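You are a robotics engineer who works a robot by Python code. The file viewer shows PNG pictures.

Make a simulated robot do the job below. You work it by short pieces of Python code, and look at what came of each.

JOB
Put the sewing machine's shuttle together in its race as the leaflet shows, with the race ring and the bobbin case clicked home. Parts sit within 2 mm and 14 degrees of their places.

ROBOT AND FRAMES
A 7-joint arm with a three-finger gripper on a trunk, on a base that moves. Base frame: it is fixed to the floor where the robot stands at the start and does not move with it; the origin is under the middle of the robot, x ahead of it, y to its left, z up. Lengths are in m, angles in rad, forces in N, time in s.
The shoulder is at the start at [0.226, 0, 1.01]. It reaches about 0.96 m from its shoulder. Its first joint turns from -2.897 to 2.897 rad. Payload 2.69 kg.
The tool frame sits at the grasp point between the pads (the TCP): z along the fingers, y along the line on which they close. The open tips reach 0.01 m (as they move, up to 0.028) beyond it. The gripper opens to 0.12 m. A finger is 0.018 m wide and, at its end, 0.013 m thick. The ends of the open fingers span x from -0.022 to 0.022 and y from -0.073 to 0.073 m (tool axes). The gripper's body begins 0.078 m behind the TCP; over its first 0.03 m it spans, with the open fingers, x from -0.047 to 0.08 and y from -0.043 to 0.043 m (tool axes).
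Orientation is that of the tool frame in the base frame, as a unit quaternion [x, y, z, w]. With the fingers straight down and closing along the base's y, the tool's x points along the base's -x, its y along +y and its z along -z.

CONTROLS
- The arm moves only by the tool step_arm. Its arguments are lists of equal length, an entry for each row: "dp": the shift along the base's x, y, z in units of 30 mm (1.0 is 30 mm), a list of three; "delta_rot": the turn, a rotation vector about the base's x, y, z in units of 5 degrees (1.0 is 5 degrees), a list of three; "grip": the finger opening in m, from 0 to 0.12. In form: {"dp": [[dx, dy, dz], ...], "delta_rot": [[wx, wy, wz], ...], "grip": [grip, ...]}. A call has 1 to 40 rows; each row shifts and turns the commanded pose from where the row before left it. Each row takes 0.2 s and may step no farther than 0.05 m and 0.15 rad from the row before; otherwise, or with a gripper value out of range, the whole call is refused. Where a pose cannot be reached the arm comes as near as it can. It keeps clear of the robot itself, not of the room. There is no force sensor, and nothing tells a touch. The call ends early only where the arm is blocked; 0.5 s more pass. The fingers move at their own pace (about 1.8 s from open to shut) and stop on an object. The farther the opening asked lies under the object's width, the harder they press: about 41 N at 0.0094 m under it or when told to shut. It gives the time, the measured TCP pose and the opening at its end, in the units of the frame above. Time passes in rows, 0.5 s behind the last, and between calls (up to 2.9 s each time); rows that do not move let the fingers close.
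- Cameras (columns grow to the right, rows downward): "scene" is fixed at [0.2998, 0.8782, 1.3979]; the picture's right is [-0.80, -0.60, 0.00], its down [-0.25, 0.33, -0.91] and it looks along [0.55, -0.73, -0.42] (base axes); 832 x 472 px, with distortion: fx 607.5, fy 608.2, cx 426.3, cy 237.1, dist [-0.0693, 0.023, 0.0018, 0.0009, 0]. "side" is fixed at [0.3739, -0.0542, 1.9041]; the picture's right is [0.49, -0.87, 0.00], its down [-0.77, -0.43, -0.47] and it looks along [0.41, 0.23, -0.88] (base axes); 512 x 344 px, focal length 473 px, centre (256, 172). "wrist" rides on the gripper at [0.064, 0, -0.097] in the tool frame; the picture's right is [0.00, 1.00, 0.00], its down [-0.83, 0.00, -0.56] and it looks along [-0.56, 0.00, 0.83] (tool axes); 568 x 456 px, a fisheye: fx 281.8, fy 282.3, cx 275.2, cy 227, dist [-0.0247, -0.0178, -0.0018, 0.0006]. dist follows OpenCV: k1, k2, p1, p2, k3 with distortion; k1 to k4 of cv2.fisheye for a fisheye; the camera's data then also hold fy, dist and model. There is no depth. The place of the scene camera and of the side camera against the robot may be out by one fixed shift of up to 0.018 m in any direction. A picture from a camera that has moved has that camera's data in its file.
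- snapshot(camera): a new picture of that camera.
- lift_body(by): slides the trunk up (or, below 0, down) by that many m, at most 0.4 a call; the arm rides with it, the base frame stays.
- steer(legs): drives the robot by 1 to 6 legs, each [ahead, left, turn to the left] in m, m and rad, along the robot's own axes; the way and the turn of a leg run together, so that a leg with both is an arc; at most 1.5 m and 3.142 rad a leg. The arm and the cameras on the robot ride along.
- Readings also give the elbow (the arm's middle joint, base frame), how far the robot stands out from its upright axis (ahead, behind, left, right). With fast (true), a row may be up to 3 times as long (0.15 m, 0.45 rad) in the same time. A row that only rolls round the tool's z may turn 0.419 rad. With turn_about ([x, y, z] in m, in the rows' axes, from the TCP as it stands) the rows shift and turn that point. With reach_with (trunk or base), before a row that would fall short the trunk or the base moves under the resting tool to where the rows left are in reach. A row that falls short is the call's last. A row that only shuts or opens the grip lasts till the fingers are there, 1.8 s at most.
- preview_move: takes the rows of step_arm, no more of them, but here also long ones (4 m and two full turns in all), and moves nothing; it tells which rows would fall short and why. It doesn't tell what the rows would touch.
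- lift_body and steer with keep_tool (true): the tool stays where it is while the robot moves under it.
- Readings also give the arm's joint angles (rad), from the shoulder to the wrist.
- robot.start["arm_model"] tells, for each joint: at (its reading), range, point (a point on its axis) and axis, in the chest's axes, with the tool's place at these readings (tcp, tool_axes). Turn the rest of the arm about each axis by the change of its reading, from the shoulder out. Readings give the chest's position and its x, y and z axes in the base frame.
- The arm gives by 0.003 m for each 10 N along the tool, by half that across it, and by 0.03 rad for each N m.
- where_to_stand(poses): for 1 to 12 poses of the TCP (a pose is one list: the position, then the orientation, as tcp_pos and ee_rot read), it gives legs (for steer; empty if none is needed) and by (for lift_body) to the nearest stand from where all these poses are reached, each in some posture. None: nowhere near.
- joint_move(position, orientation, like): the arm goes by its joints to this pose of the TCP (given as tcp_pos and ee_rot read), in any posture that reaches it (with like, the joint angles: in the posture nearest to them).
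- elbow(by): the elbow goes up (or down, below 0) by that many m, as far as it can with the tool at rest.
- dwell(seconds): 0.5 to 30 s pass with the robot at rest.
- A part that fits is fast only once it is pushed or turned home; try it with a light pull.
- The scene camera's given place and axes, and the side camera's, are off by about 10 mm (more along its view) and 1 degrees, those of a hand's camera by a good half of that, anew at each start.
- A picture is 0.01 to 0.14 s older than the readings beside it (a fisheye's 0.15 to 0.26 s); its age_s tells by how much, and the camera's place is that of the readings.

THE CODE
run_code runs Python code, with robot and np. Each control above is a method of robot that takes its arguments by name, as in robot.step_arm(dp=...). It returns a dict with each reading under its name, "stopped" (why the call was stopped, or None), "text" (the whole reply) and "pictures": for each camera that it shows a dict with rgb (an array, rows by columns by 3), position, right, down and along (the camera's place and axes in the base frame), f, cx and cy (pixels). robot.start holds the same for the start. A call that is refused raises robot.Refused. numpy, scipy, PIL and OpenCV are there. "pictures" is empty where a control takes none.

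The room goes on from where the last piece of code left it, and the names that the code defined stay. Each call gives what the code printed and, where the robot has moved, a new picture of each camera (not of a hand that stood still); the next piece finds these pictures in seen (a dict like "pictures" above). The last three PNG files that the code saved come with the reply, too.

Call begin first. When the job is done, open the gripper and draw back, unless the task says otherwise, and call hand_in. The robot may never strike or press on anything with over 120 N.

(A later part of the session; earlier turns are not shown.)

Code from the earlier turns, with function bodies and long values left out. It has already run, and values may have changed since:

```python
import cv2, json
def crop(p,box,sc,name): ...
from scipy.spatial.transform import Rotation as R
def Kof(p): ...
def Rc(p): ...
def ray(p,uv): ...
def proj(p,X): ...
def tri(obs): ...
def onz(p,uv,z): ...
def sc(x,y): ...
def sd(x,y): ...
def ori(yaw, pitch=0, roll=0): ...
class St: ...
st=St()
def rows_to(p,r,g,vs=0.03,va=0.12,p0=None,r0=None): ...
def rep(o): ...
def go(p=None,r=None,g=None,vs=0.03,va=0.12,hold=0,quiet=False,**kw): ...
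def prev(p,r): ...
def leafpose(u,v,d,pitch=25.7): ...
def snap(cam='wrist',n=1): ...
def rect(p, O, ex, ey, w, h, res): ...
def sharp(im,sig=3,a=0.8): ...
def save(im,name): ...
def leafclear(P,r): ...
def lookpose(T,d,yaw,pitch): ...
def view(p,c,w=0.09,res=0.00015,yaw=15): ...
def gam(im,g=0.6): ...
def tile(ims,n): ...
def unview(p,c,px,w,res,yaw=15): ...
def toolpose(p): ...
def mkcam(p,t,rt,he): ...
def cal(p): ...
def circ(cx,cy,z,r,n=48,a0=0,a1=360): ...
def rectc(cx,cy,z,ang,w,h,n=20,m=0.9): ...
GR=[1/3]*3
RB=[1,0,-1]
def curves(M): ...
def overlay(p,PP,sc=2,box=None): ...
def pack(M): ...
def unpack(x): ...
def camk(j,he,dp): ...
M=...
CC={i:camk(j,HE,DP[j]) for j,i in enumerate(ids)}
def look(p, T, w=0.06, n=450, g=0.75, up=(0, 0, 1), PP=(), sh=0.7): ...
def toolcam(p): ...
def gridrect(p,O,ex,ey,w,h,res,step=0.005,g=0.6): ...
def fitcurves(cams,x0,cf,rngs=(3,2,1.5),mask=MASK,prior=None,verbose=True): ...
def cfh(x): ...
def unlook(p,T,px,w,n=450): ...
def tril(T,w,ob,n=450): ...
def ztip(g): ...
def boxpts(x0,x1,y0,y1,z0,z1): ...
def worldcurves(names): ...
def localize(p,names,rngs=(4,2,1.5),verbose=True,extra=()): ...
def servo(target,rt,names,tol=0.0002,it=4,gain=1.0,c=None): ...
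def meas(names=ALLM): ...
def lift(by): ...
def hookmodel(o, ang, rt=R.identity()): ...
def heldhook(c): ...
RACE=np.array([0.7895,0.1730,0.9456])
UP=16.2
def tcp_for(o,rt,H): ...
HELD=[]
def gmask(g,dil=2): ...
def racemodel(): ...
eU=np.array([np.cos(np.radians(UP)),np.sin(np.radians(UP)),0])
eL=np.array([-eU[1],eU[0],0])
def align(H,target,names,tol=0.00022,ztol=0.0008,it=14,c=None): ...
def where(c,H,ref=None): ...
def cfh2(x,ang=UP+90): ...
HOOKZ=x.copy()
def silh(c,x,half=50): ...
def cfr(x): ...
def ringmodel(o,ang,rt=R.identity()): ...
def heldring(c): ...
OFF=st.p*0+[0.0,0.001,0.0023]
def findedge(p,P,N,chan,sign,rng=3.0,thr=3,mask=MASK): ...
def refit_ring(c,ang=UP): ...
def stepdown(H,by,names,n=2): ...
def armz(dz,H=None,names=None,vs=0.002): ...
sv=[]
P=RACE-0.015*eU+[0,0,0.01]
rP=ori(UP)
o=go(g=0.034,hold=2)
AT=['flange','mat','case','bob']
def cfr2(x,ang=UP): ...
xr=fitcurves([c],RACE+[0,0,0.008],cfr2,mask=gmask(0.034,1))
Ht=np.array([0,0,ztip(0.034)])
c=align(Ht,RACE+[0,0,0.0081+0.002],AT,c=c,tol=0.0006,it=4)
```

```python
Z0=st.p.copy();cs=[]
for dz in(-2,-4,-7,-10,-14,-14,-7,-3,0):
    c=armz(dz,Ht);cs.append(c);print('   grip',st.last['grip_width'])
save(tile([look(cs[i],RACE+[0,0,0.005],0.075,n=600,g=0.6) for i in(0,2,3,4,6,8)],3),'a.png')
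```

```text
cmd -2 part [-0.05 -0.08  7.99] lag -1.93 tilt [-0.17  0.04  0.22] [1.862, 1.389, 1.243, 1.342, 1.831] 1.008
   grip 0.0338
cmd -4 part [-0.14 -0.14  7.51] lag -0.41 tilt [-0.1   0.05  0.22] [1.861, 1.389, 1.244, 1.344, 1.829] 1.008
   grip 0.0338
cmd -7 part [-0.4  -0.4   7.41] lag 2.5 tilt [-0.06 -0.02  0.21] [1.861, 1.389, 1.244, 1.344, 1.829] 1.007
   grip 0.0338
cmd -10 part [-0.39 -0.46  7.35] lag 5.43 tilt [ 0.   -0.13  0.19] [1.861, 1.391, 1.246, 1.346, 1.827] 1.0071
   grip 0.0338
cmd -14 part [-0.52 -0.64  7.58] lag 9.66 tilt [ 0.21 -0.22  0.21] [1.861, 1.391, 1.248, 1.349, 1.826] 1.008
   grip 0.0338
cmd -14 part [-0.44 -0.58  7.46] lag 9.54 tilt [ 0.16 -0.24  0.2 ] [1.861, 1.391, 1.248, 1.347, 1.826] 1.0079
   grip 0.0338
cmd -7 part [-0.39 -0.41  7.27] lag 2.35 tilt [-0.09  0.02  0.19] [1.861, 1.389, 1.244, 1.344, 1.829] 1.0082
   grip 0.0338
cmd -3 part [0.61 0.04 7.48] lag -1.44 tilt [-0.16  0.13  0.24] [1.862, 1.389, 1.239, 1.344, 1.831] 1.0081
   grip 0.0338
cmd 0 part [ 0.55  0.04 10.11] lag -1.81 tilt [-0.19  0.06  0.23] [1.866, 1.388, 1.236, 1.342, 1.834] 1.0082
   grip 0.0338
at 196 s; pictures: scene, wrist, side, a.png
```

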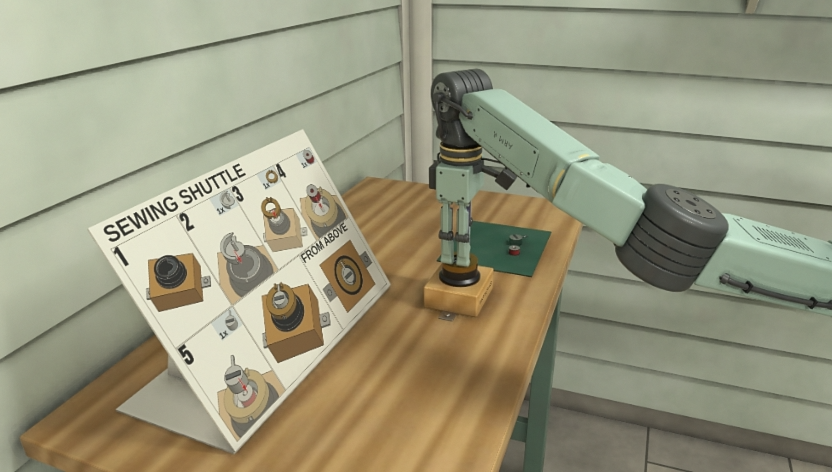

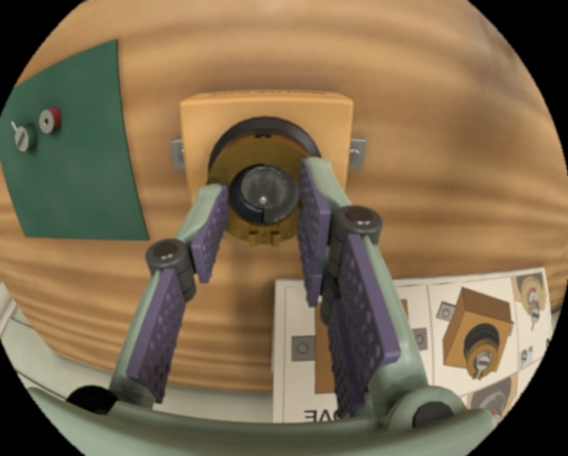

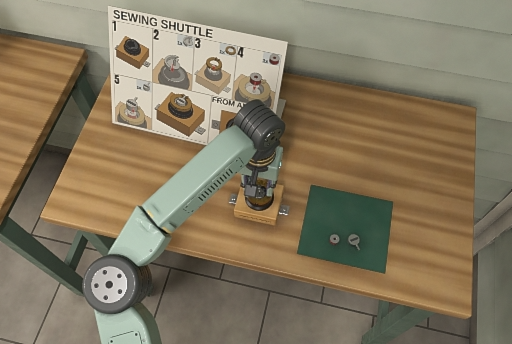

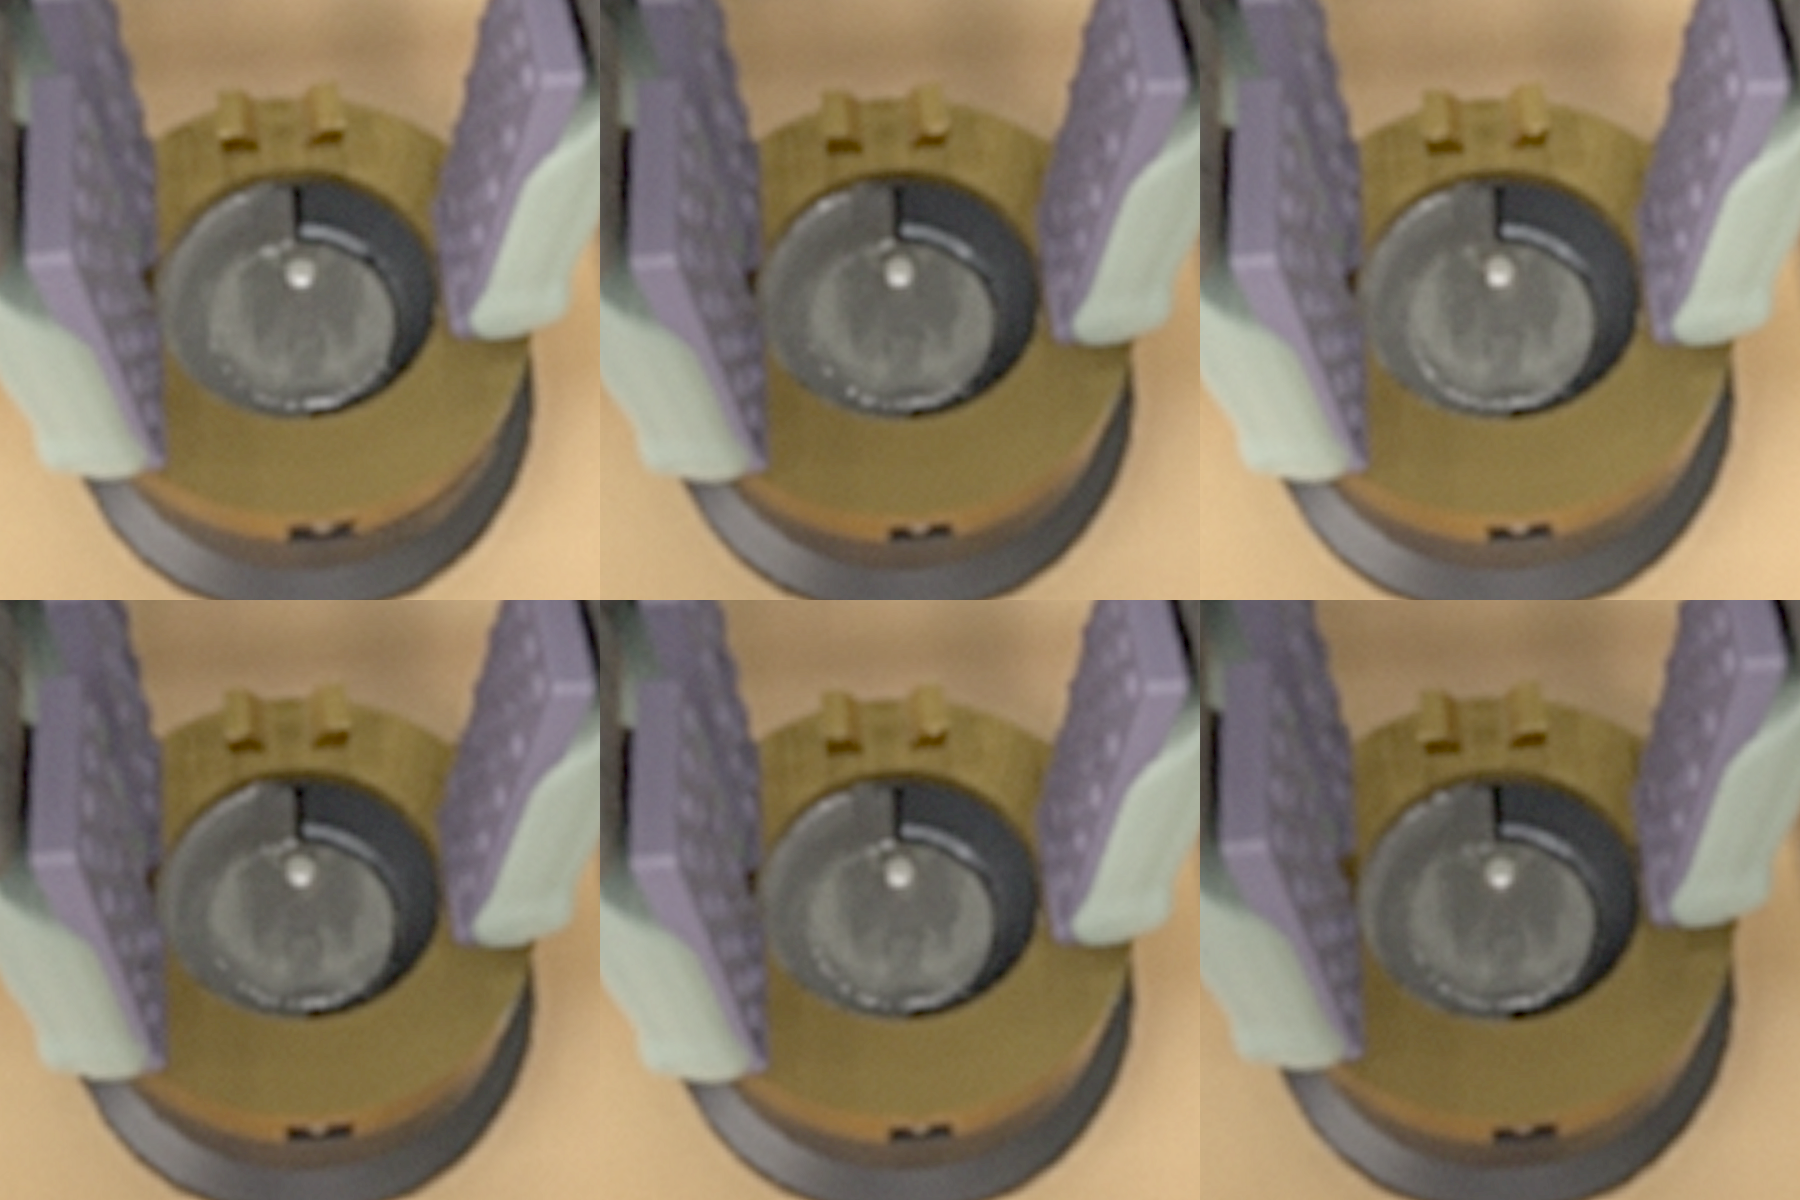

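```python
def ringshift(cA,cB):
    # shift and turn of the ring's top between two located pictures
    O=RACE+[0,0,0.0081];n=350;ims=[rect(k,O,-eL,eU,0.07,0.07,0.0002).astype(np.float32) for k in(cA,cB)]
    g=[i[...,0]-i[...,2] for i in ims];yy,xx=np.mgrid[:n,:n];x=(xx-174.5)*.2;y=-(yy-174.5)*.2;r=np.hypot(x,y)
    m=((r>15)&(r<30)&(np.abs(x)<12.5)&((y>0)|(r<20))).astype(np.uint8)
    W=np.eye(2,3,dtype=np.float32);_,W=cv2.findTransformECC(g[0],g[1],W,cv2.MOTION_EUCLIDEAN,(3,100,1e-6),m,3)
    d=W@[174.5,174.5,1]-174.5;return np.round([-d[1]*.2,-d[0]*.2,-np.degrees(np.arctan2(W[1,0],W[0,0]))],2)
for k in cs: print(ringshift(cs[0],k))
go(st.p+[0,0,0.003],g=0.068,hold=2,quiet=True)
c=align(np.array([0,0.00015,ztip(0.058)]),RACE+[0,0,0.0003],AT,tol=0.0003,it=8)
cA=c;go(g=0.0545,hold=4);cB=localize(snap(n=2),AT);print('after grip',ringshift(cA,cB))
```

```text
[-0. -0.  0.]
[ 0.11  0.02 -0.28]
[-0.12 -0.25 -0.37]
[-0.12 -0.34 -0.22]
[-0.07 -0.35 -0.16]
[-0.09 -0.36  0.13]
[-0.18 -0.27 -0.43]
[-0.19 -0.33  0.16]
[-0.29 -0.3  -0.08]
 err up/left/z mm [ -0.59  -0.25 -14.01]
 err up/left/z mm [-0.18  0.7  -0.77]
 err up/left/z mm [ 0.2  -0.37  0.25]
 err up/left/z mm [ 0.16  0.16 -0.4 ]
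t 200.9 tcp [0.7899 0.172  0.973 ] err mm [ 1.  -1.8 -1. ] rot err deg [-0.24  0.08  0.01] grip 0.0578 stopped None
loc [0.7894 0.1727 0.9735] vs cmd mm [ 0.52 -1.13 -0.53] rot [-0.03  0.02  0.22] n [36, 16, 24, 23] med 0.12
after grip [ 0.15 -0.07  0.1 ]
at 201 s; pictures: scene, wrist, side
```

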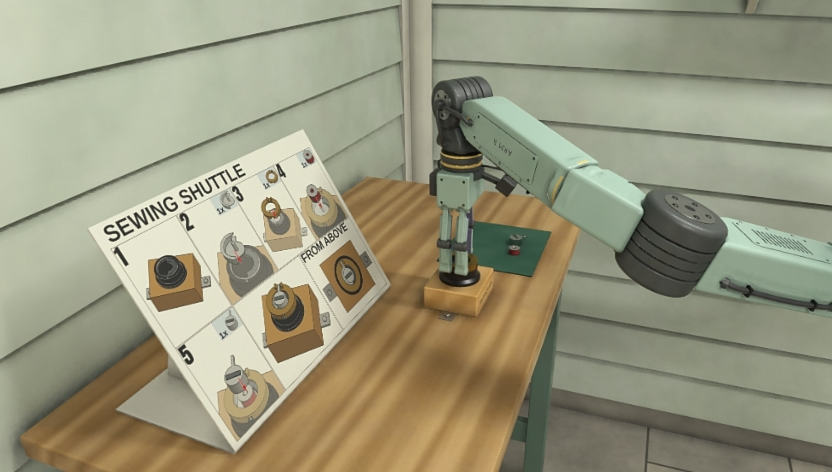

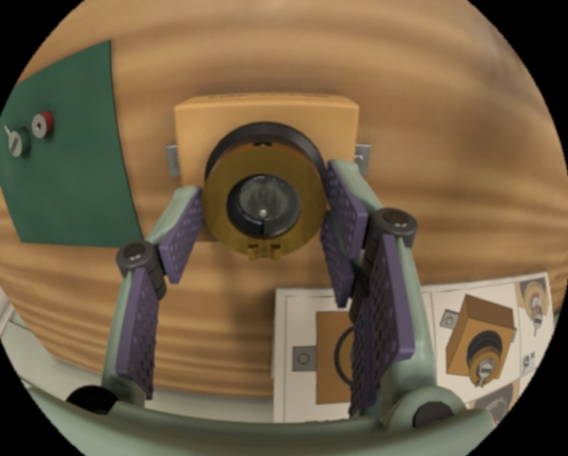

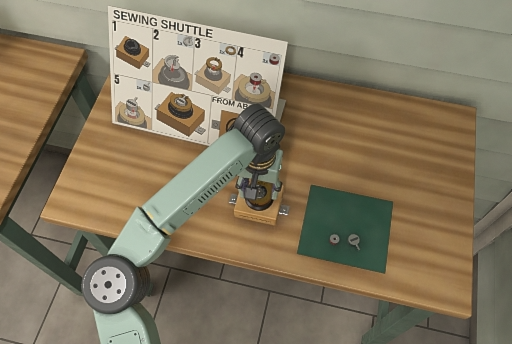

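```python
Z0=st.p.copy();Hr2=np.array([0,0.00015,ztip(0.058)+0.0022+0.0004])
for dz in(0.5,1,1.5,2,2.5):
    c=armz(dz,Hr2);sft=ringshift(cB,c);print('    ring',sft)
    if sft[0]>0.45: break
```

```text
cmd 0.5 part [-0.15 -0.15 -1.91] lag -1.46 tilt [-0.12  0.03  0.22] [1.85, 1.395, 1.258, 1.349, 1.82] 1.0082
    ring [-0.19  0.01 -0.31]
cmd 1 part [-0.17 -0.09 -1.66] lag -1.71 tilt [-0.08  0.05  0.22] [1.85, 1.395, 1.258, 1.349, 1.82] 1.0082
    ring [-0.09  0.05  0.11]
cmd 1.5 part [-0.1  -0.17 -2.26] lag -2.8 tilt [-0.22  0.1   0.21] [1.85, 1.395, 1.258, 1.349, 1.82] 1.0089
    ring [-0.32  0.02 -0.28]
cmd 2 part [-0.12 -0.15 -2.04] lag -3.09 tilt [-0.19  0.16  0.19] [1.852, 1.395, 1.257, 1.347, 1.82] 1.0089
    ring [-0.28  0.05  0.16]
cmd 2.5 part [-0.08 -0.15 -1.44] lag -2.98 tilt [-0.12  0.12  0.17] [1.852, 1.395, 1.257, 1.347, 1.82] 1.0089
    ring [-0.13 -0.02 -0.1 ]
at 204 s; pictures: scene, wrist, side
```

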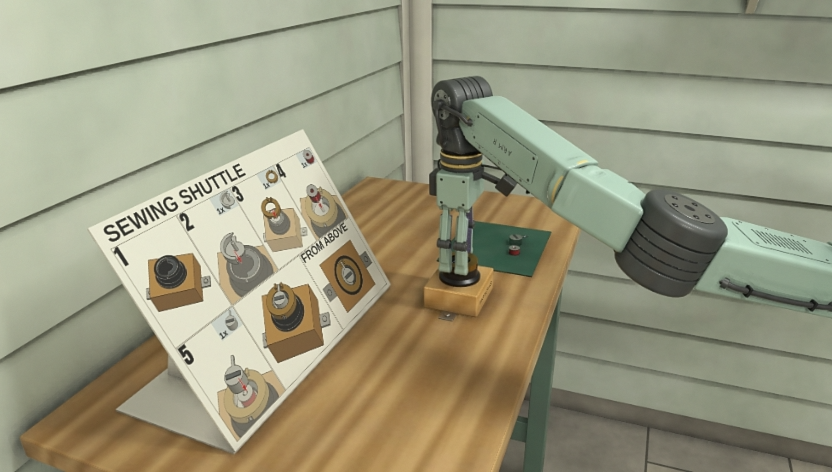

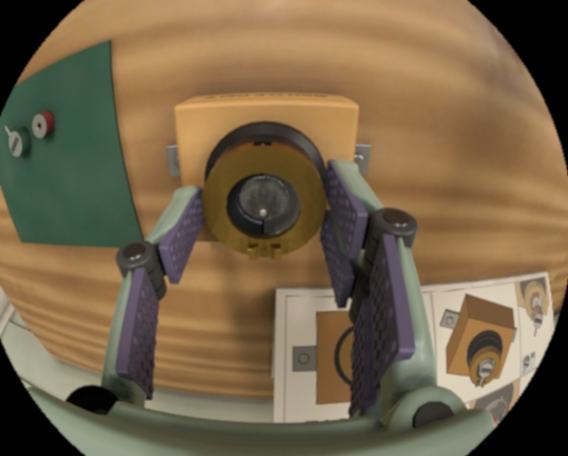

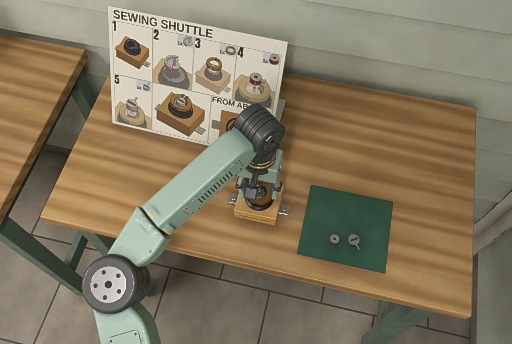

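```python
def rawshift(a,b,box):
    x0,y0,x1,y1=box;g=[k['f32'][y0:y1,x0:x1].mean(2).astype(np.float32) for k in(a,b)]
    _,W=cv2.findTransformECC(g[0],g[1],np.eye(2,3,dtype=np.float32),cv2.MOTION_TRANSLATION,(3,100,1e-6),None,3);return np.round(W[:,2],2)
BX=dict(block=(170,85,365,135),ring=(235,222,295,265),parts=(5,105,65,165))
print({k:rawshift(cB,c,b) for k,b in BX.items()})
c=armz(3.3,Hr2);print({k:rawshift(cB,c,b) for k,b in BX.items()},ringshift(cB,c))
cP=c
c=armz(0.5,Hr2);print({k:rawshift(cB,c,b) for k,b in BX.items()})
go(g=0.07,hold=2,quiet=True);c0=localize(snap(n=2),AT)
c=armz(3.3,Hr2);print('free, open hand:',{k:rawshift(c0,c,b) for k,b in BX.items()})
```

```text
{'block': array([ 0.01, -0.12], dtype=float32), 'ring': array([-0.06, -0.59], dtype=float32), 'parts': array([ 0.3 , -0.04], dtype=float32)}
cmd 3.3 part [ 0.02 -0.19 -1.13] lag -3.47 tilt [-0.11  0.14  0.16] [1.852, 1.393, 1.257, 1.347, 1.822] 1.0089
{'block': array([-0.05, -0.26], dtype=float32), 'ring': array([ 0.01, -1.02], dtype=float32), 'parts': array([ 0.44, -0.19], dtype=float32)} [-0.06 -0.05 -0.19]
cmd 0.5 part [ 0.17 -0.17 -1.69] lag -1.24 tilt [-0.24  0.1   0.17] [1.852, 1.395, 1.257, 1.349, 1.82] 1.009
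{'block': array([-0.02, -0.59], dtype=float32), 'ring': array([ 0.06, -1.35], dtype=float32), 'parts': array([ 0.48, -0.35], dtype=float32)}
loc [0.7897 0.1728 0.9728] vs cmd mm [ 0.82 -1.03 -1.77] rot [-0.12  0.04  0.16] n [34, 16, 24, 27] med 0.12
cmd 3.3 part [ 0.01 -0.09  0.54] lag -1.8 tilt [-0.18  0.1   0.17] [1.854, 1.393, 1.253, 1.347, 1.824] 1.009
free, open hand: {'block': array([-0.09, -0.61], dtype=float32), 'ring': array([ 0.2 , -3.57], dtype=float32), 'parts': array([ 1.99, -0.98], dtype=float32)}
at 208 s; pictures: scene, wrist, side
```

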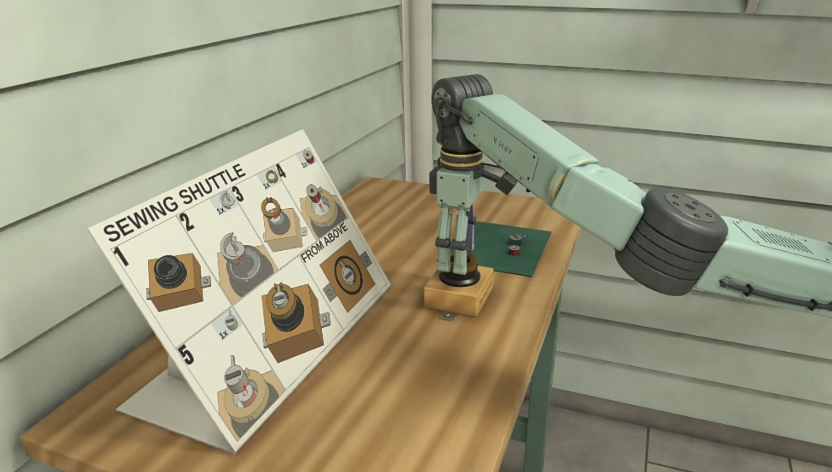

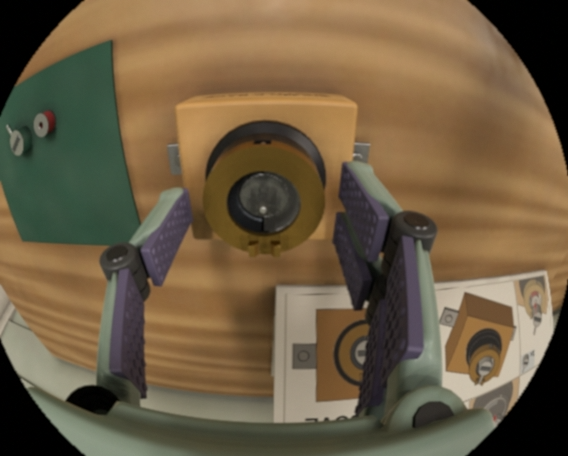

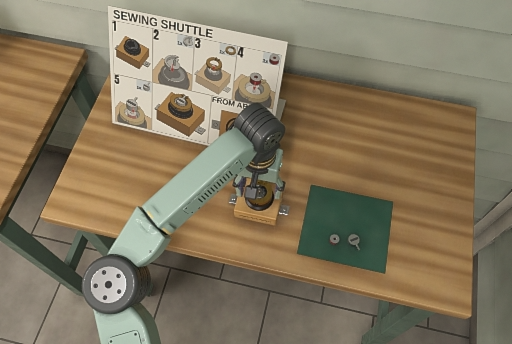

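```python
go(st.p+[0,0,0.025],g=0.085,vs=0.01,quiet=True)
vb=[]
for yw,off,dz in((16,0.0,0.052),(16,0.035,0.052),(16,0.065,0.052),(16,-0.02,0.07),(106,0.02,0.052),(196,0.02,0.052)):
    a=np.radians(yw);go(RACE+[off*np.cos(a),off*np.sin(a),dz],ori(yw),hold=2,quiet=True);vb.append(localize(snap(n=3),AT))
mk=gmask(0.085)
def cfr3(x): return [circ(x[0],x[1],x[2],x[3],48)+(None,'any',10),circ(x[0],x[1],x[2],x[4],36)+(RB,1,8)]
xr=fitcurves(vb,[*(RACE+[0,0,0.0081]),0.0292,0.0171],cfr3,mask=mk,rngs=(2,1.5));print(xr,(xr[:3]-RACE)*1e3)
xd=fitcurves(vb,[*HOOKZ[:2],HOOKZ[2]+0.0027,0.0123],lambda x:[circ(*x,24,UP-170,UP-10)+(GR,-1,6)],mask=mk,rngs=(2,1.5),prior=[.001,.001,.001,.0001]);print('disc',xd,(xd[:3]-RACE)*1e3)
xb=fitcurves([CC[i] for i in(11,12,13,14,15,16,17,20,21)],[*M['bob'][:3],0.003],lambda x:[circ(*x,16)+([0,1,0],1,8)],rngs=(2,1.5));print('bobbin hole',xb)
save(tile([look(k,RACE+[0,0,0.008],0.07,n=600,g=0.7,PP=[q[0] for q in cfr3(xr)]+[np.array([*HOOKZ[:2],HOOKZ[2]+0.0175]),circ(*xd,24)[0]]) for k in vb],3),'a.png')
```

```text
loc [0.7896 0.1712 0.9969] vs cmd mm [ 0.14 -1.82 -0.72] rot [-0.02  0.01  0.35] n [40, 23, 24, 32] med 0.1
loc [0.8233 0.1809 0.9962] vs cmd mm [ 0.13 -1.77 -1.45] rot [-0.33  0.26 -0.09] n [36, 11, 24, 22] med 0.09
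loc [0.8519 0.189  0.9972] vs cmd mm [-0.04 -1.96 -0.41] rot [-0.19  0.21 -0.12] n [30, 0, 4, 0] med 0.07
loc [0.7711 0.167  1.0145] vs cmd mm [ 0.79 -0.46 -1.15] rot [ 0.04 -0.25 -0.12] n [50, 24, 24, 32] med 0.12
loc [0.7854 0.1909 0.9952] vs cmd mm [ 1.46 -1.33 -2.4 ] rot [ 0.04 -0.06 -0.08] n [0, 0, 0, 23] med 0.14
loc [0.7717 0.1658 0.9961] vs cmd mm [ 1.42 -1.66 -1.5 ] rot [ 0.15 -0.12  0.29] n [40, 23, 24, 18] med 0.08
n 449 med px 0.33
[0.7895 0.173  0.9526 0.0293 0.0174] [ 0.0199 -0.0482  6.9773]
n 145 med px 0.28
disc [0.7896 0.1729 0.9427 0.012 ] [ 0.1135 -0.0929 -2.9074]
n 144 med px 0.13
bobbin hole [ 0.7945 -0.021   0.895   0.0028]
at 219 s; pictures: scene, wrist, side, a.png
```

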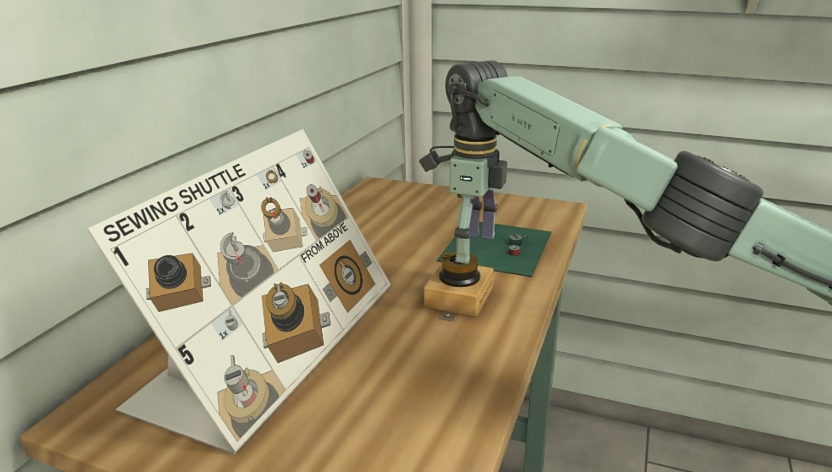

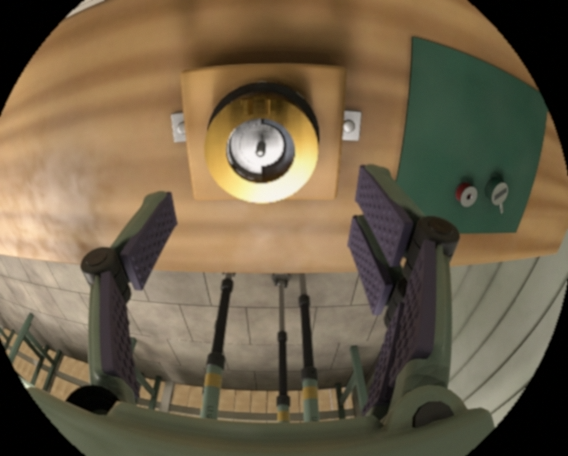

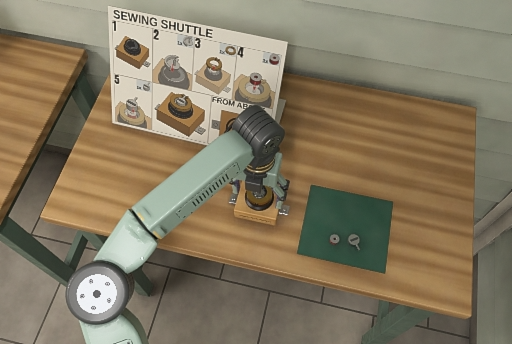

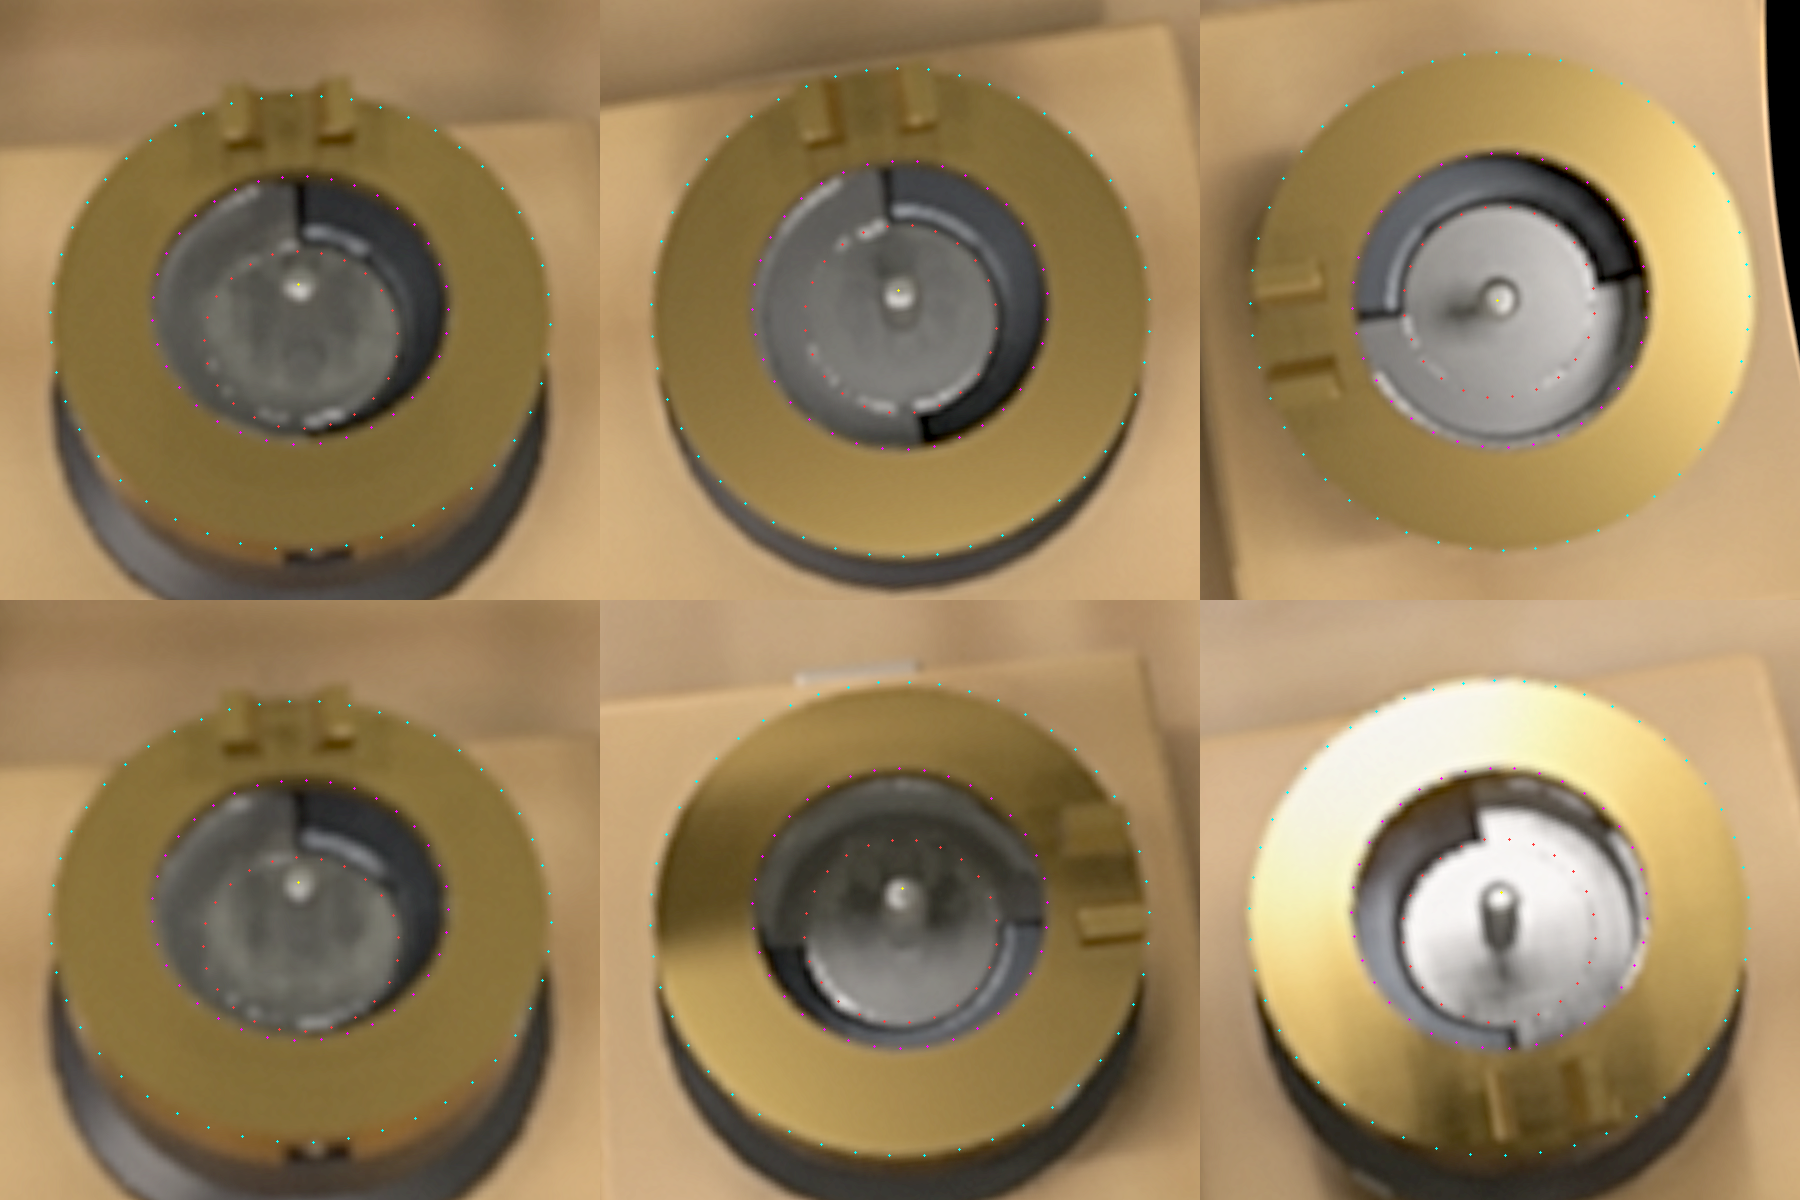

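```python
def cfr4(x,ang=UP): return [circ(x[0],x[1],x[2],x[3],20,ang+25,ang+85)+(None,'any',10),circ(x[0],x[1],x[2],x[3],20,ang-85,ang-25)+(None,'any',10),circ(x[0],x[1],x[2],x[4],30,ang+100,ang+260)+(RB,1,8)]
XR=fitcurves([vb[0],vb[1],vb[3]],[*(RACE+[0,0,0.0081]),0.029,0.0171],cfr4,mask=mk,rngs=(2,1.5),prior=[.001,.001,.0003,.0005,.0005]);print(XR,(XR[:3]-RACE)*1e3)
_wc=worldcurves
def worldcurves(names): return _wc(names)+(cfr4(XR) if 'rring' in names else [])
STUD=np.array([0.7897,0.1731,0.9571])
BOB=np.array([*M['bob'][:2],0.883]);rB=ori(106.2)
GB=BOB+[0,0,0.0122-0.0065]-rB.apply([0,0.0004,ztip(0.02)]);print(GB)
go([0.78,0.13,1.03],ori(170),0.034,quiet=True);go([GB[0],GB[1],1.0],rB,quiet=True);go(GB+[0,0,0.025],vs=0.015,hold=2)
MB=['mat','case','bob']
c=servo(GB+[0,0,0.01],rB,MB,it=1)
c=align(np.zeros(3),GB,MB,tol=0.0004,ztol=0.0005,it=8,c=c);print(np.degrees((rB*c['Rt'].inv()).as_rotvec()))
save(look(c,BOB+[0,0,0.01],0.07,n=700),'a.png')
```

```text
n 215 med px 0.16
[0.7892 0.173  0.9546 0.0287 0.0172] [-0.2877 -0.0432  9.0179]
[ 0.795  -0.0209  0.9163]
t 224.1 tcp [ 0.7967 -0.0224  0.9386] err mm [ 1.7 -1.5 -2.7] rot err deg [ 0.05 -0.32  0.15] grip 0.0338 stopped None
 servo err mm [ -1.39   1.64 -12.65] deg [-0.05  0.25 -0.41]
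 servo err mm [0.47 0.08 0.08] deg [ 0.26 -0.23  0.12]
 err up/left/z mm [ 0.48 -0.06 -9.92]
 err up/left/z mm [-0.71 -0.17 -0.67]
 err up/left/z mm [0.66 0.38 0.08]
 err up/left/z mm [ 0.61  0.33 -0.03]
 err up/left/z mm [-0.34 -0.02 -0.  ]
[ 0.265  -0.1683  0.118 ]
at 229 s; pictures: scene, wrist, side, a.png
```

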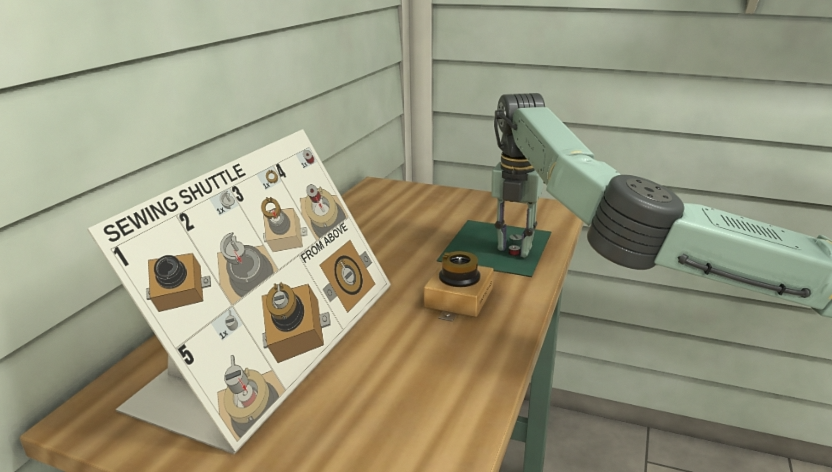

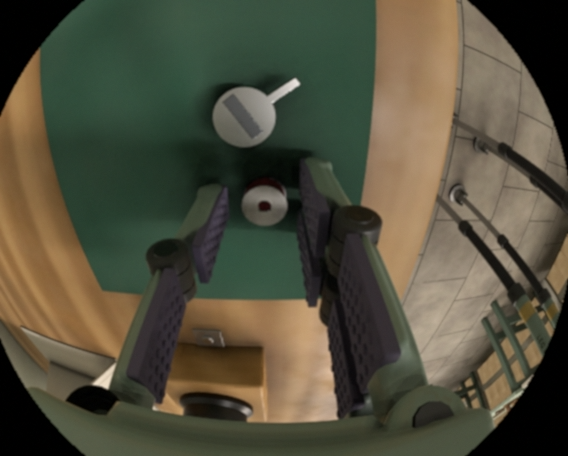

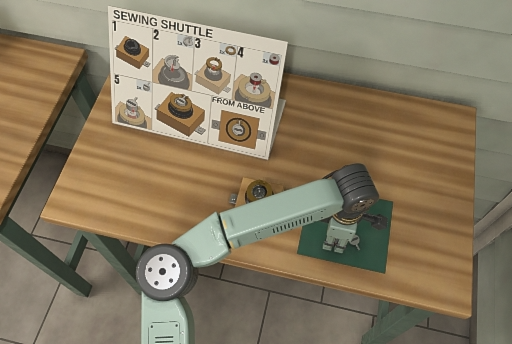

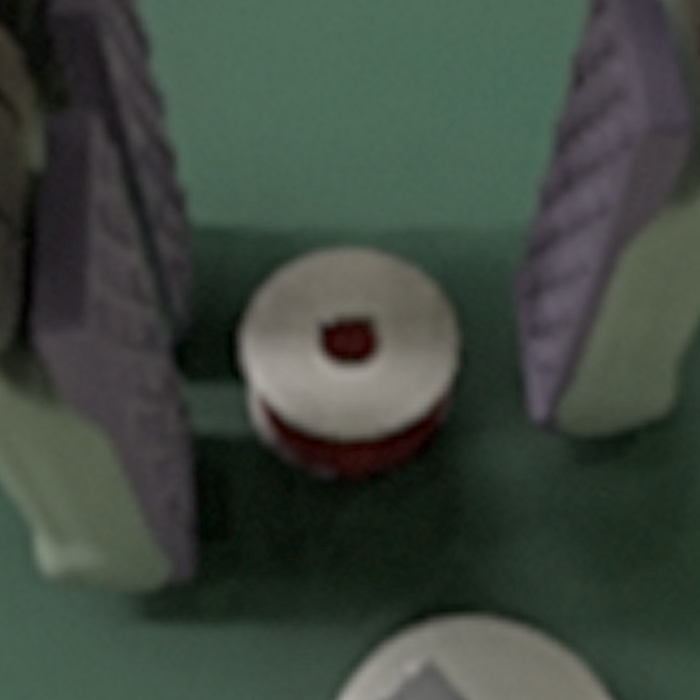

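```python
go(g=0.025,hold=1,quiet=True);go(g=0.0168,hold=4)
cg=localize(snap(n=3),['mat','case'])
def cfb(x): return [circ(x[0],x[1],x[2],0.0107,32)+(GR,-1,8),circ(x[0],x[1],x[2],0.0028,12)+([0,1,0],1,8)]
xb=fitcurves([cg],M['bob'][:3],cfb,mask=None,rngs=(2,1.5),prior=[.002,.002,.0001]);print((xb-M['bob'][:3])*1e3)
Hb=cg['Rt'].inv().apply(np.array([xb[0],xb[1],0.883])-cg['T']);BRt=cg['Rt'].inv();print(Hb)
def bobmodel(o,rt): return [rt.apply(P)+o for P in(circ(0,0,0.0122,0.0107,32)[0],circ(0,0,0.0122,0.0028,12)[0],circ(0,0,0,0.0105,32)[0])]
def heldbob(c): return bobmodel(c['T']+c['Rt'].apply(Hb),c['Rt']*BRt)
HELD[:]=[np.vstack(bobmodel(Hb,BRt))]
go(st.p+[0,0,0.025],vs=0.005,hold=2);c=localize(snap(n=3),['mat','case'])
sp=snap('scene',3)
save(tile([look(k,k['T']+k['Rt'].apply(Hb)+[0,0,0.007],0.05,n=600,PP=heldbob(k)) for k in(cg,c)]+[cv2.resize(sp['rgb'][210:270,485:545],(600,600),interpolation=cv2.INTER_CUBIC)],3),'a.png')
```

```text
t 230.8 tcp [ 0.7958 -0.0197  0.9173] err mm [ 1.5 -0.9 -1. ] rot err deg [-0.18 -0.11  0.15] grip 0.02 stopped None
loc [ 0.7953 -0.0208  0.9162] vs cmd mm [ 0.99 -2.01 -2.09] rot [-0.28 -0.1   0.29] n [43, 23] med 0.07
n 43 med px 0.14
[ 0.2895 -0.2468 -0.0399]
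[0.0002 0.0004 0.0332]
t 232.3 tcp [ 0.7956 -0.0193  0.9423] err mm [ 1.3 -0.5 -1. ] rot err deg [-0.18 -0.11  0.15] grip 0.02 stopped None
loc [ 0.7952 -0.0204  0.9419] vs cmd mm [ 0.91 -1.56 -1.46] rot [-0.26 -0.13  0.29] n [45, 24] med 0.06
at 232 s; pictures: scene, wrist, side, a.png
```

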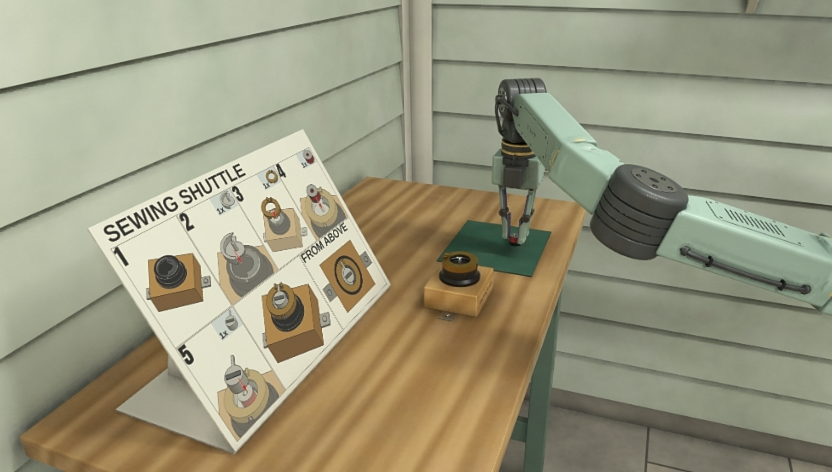

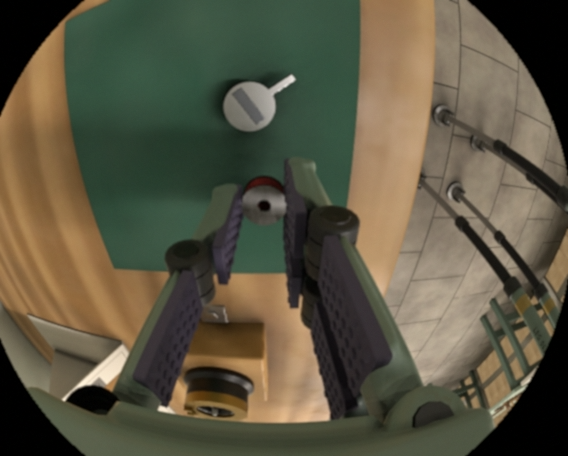

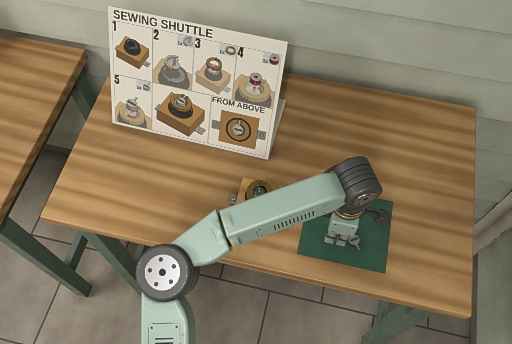

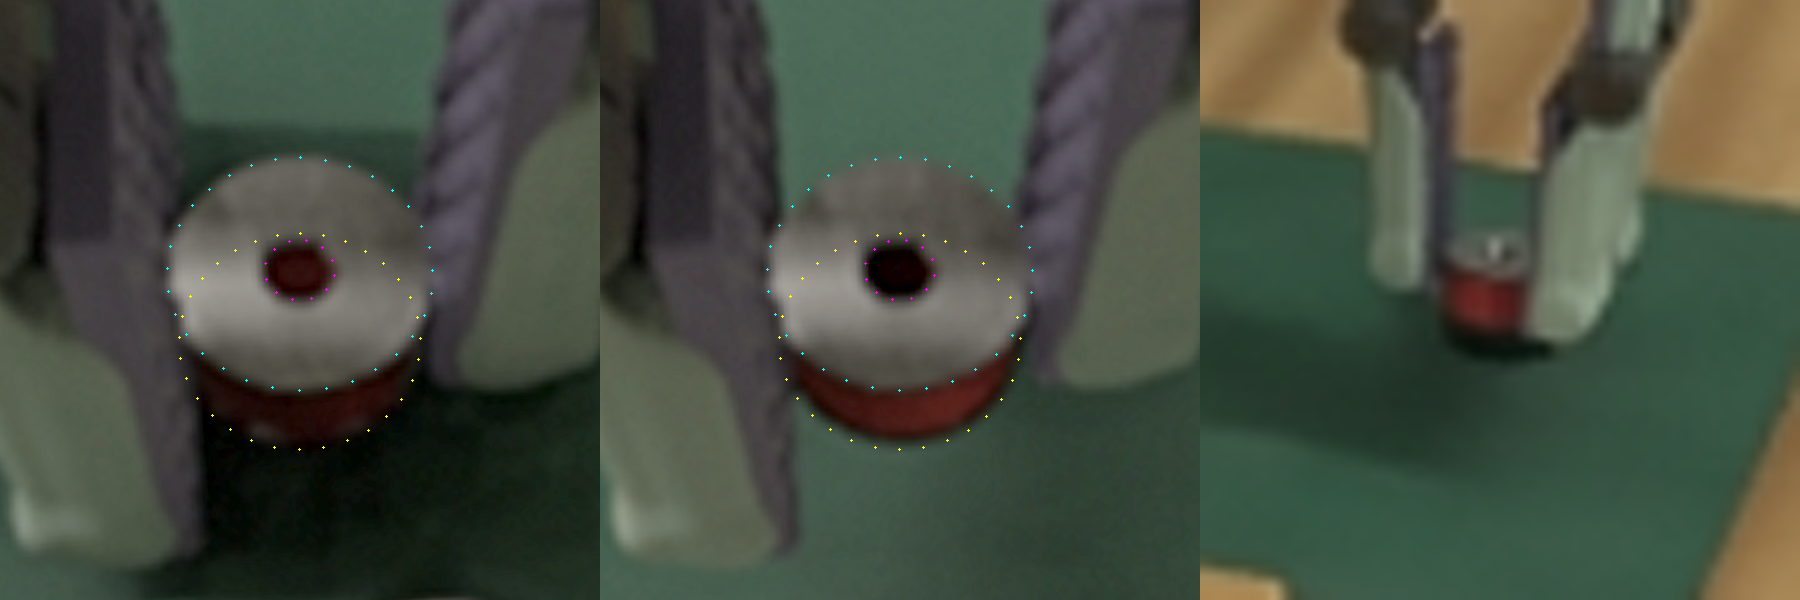

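```python
go([st.p[0],st.p[1],1.03],vs=0.02,quiet=True)
rI=ori(28);OFF=np.array([0,0.0013,0.0016])
go(tcp_for(STUD+[0,0,0.02],rI,Hb)+OFF,rI,vs=0.02,hold=2)
AT=['flange','mat','case','rring']
c1=localize(snap(n=2),AT);print(where(c1,Hb,STUD))
c=align(Hb,STUD+[0,0,0.0025],AT,c=c1,tol=0.00025)
print(np.degrees((rI*c['Rt'].inv()).as_rotvec()))
save(tile([look(k,STUD,0.07,n=800,PP=heldbob(k)+[STUD]+[q[0] for q in cfr4(XR)]) for k in(c1,c)],2),'a.png')
```

```text
t 236.9 tcp [0.79   0.1725 1.0103] err mm [-0.1 -1.7 -1.6] rot err deg [-0.03 -0.36 -0.09] grip 0.02 stopped None
loc [0.7907 0.1724 1.0105] vs cmd mm [ 0.65 -1.8  -1.45] rot [-0.13 -0.33 -0.02] n [39, 13, 24, 0, 5, 21] med 0.08
[ 0.64 -0.79 20.15]
 err up/left/z mm [ -0.64   0.79 -17.65]
 err up/left/z mm [ 0.11 -0.67 -0.57]
 err up/left/z mm [ 0.13 -0.55 -0.28]
 err up/left/z mm [-0.24  0.49  0.84]
 err up/left/z mm [-0.29  0.43 -0.05]
 err up/left/z mm [ 0.14 -0.56 -0.36]
 err up/left/z mm [ 0.1  -0.48 -0.18]
 err up/left/z mm [-0.18  0.29 -0.14]
 err up/left/z mm [-0.28  0.45 -0.08]
 err up/left/z mm [ 0.15 -0.66 -0.22]
 err up/left/z mm [-0.22  0.58 -0.03]
 err up/left/z mm [-0.23  0.41 -0.07]
 err up/left/z mm [ 0.15 -0.65 -0.17]
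 err up/left/z mm [ 0.11 -0.51 -0.02]
 err up/left/z mm [0.7  0.84 0.03]
[ 0.1069  0.2995 -0.0612]
at 248 s; pictures: scene, wrist, side, a.png
```

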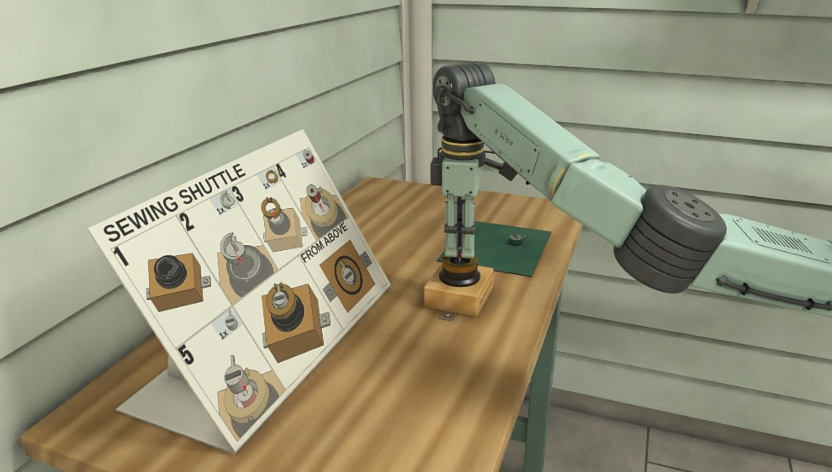

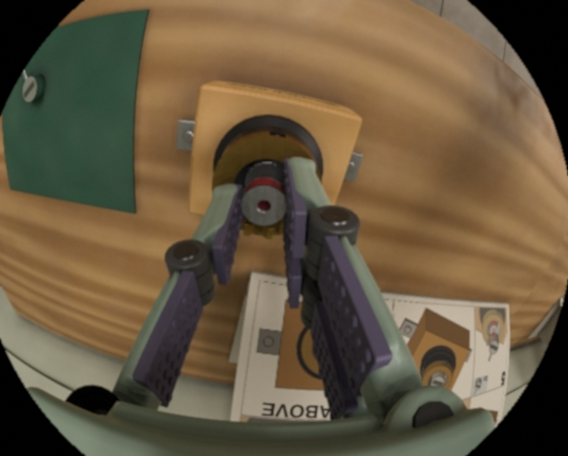

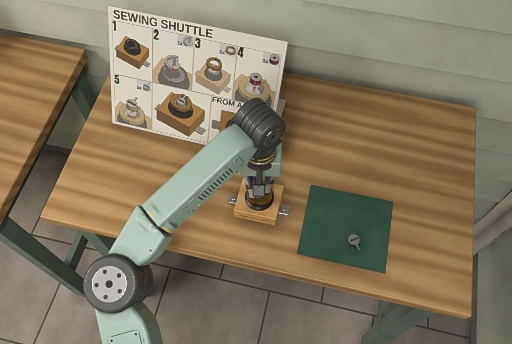

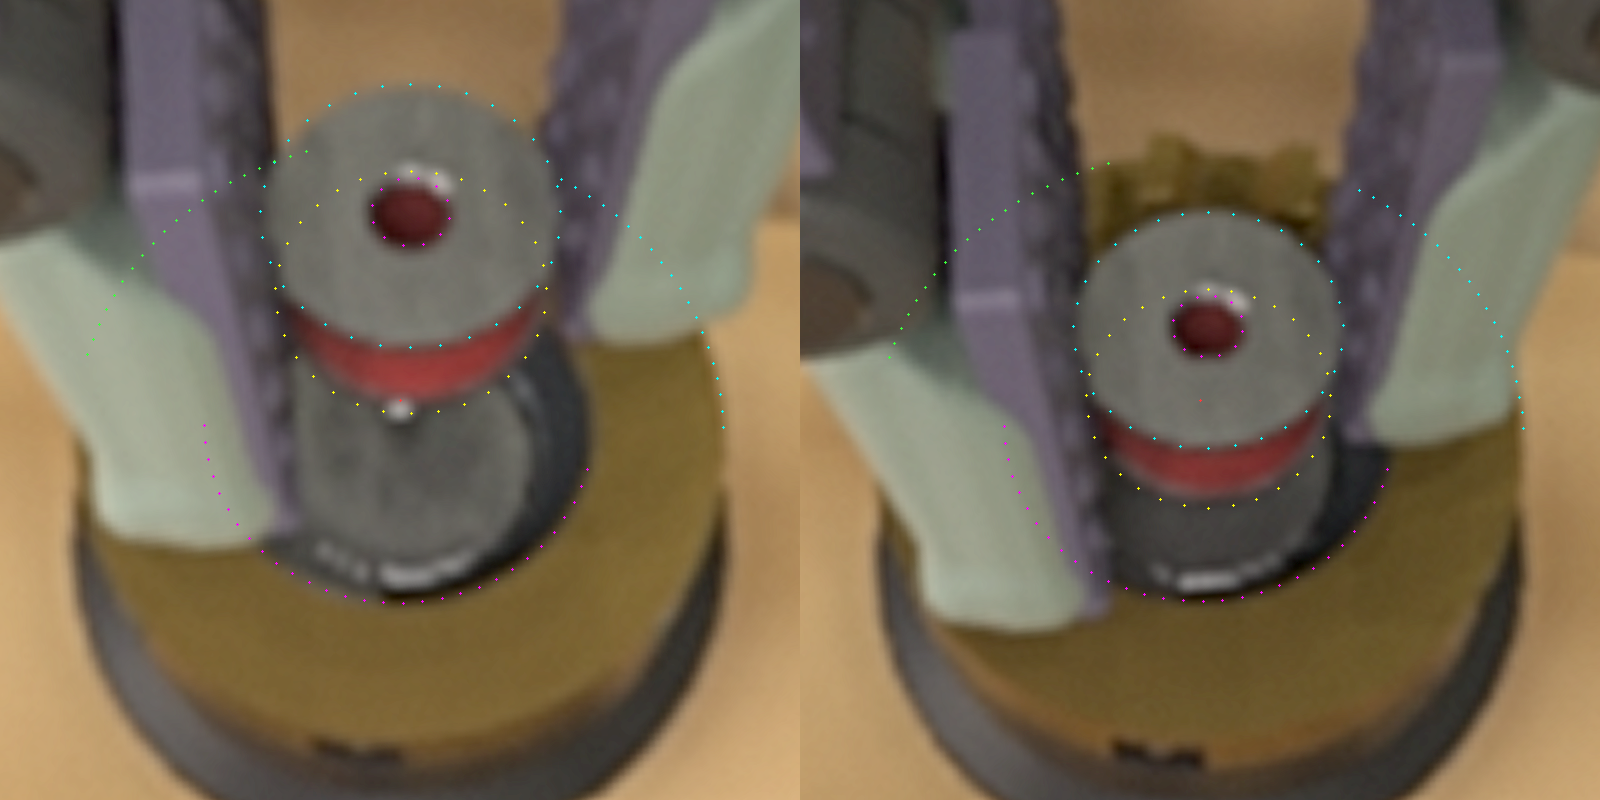

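```python
rng_=np.random.default_rng(1)
def align2(H,target,names,tol=0.00025,ztol=0.0012,it=25,c=None):
    rb=st.r;offs=[]
    for k in range(it+1):
        if c is None or k>0: c=localize(snap(n=2),names,verbose=False)
        P=c['T']+c['Rt'].apply(H);e=np.array(target)-P
        print(np.round([e@eU*1e3,e@eL*1e3,e[2]*1e3],2),end=' ')
        if (np.hypot(*e[:2])<tol and abs(e[2])<ztol) or k==it: print();return c
        offs.append(P-(st.p+st.r.apply(H)));m=np.mean(offs[-6:],0)
        r=R.from_rotvec(np.radians([0.12,0.12,0.4])*rng_.uniform(-1,1,3))*rb if k>0 else rb
        go(np.array(target)-m-r.apply(H)+[0,0,rng_.uniform(-5e-4,5e-4)*(k>0)],r,vs=0.004,hold=2,quiet=True)
go(st.p+0.0004*eL,R.from_rotvec(np.radians([0.1,0.3,0]))*st.r,hold=1,quiet=True)
c=align2(Hb,STUD+[0,0,0.0025],AT,tol=0.00022)
print(np.degrees((rI*c['Rt'].inv()).as_rotvec()))
```

```text
[ 1.08  0.05 -0.36] [ 0.38 -0.36 -0.11] [ 0.26 -0.34  0.93] [-0.5  -0.6   0.33] [-0.51 -0.59  0.41] [-0.52 -0.6   0.44] [ 0.03  0.7  -0.51] [ 0.03  0.71 -0.58] [0.01 0.76 0.51] [0.03 0.67 0.53] [-0.56 -0.59  0.46] [-0.28  0.07 -0.74] [-0.28  0.1  -0.75] [-0.29  0.12 -0.75] [-0.3   0.08  0.29] [ 0.59  0.5  -0.63] [0.61 0.46 0.35] [ 0.02 -0.84  0.44] [ 0.02 -0.83  0.49] [-0.   -0.81 -0.48] [-0.35  0.16 -0.57] [-0.34  0.08 -0.62] [-0.37  0.07 -0.63] [0.57 0.48 0.52] [0.56 0.4  0.48] [0.51 0.45 0.42] 
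[ 0.3106 -0.0777 -0.1993]
at 266 s; pictures: scene, wrist, side
```

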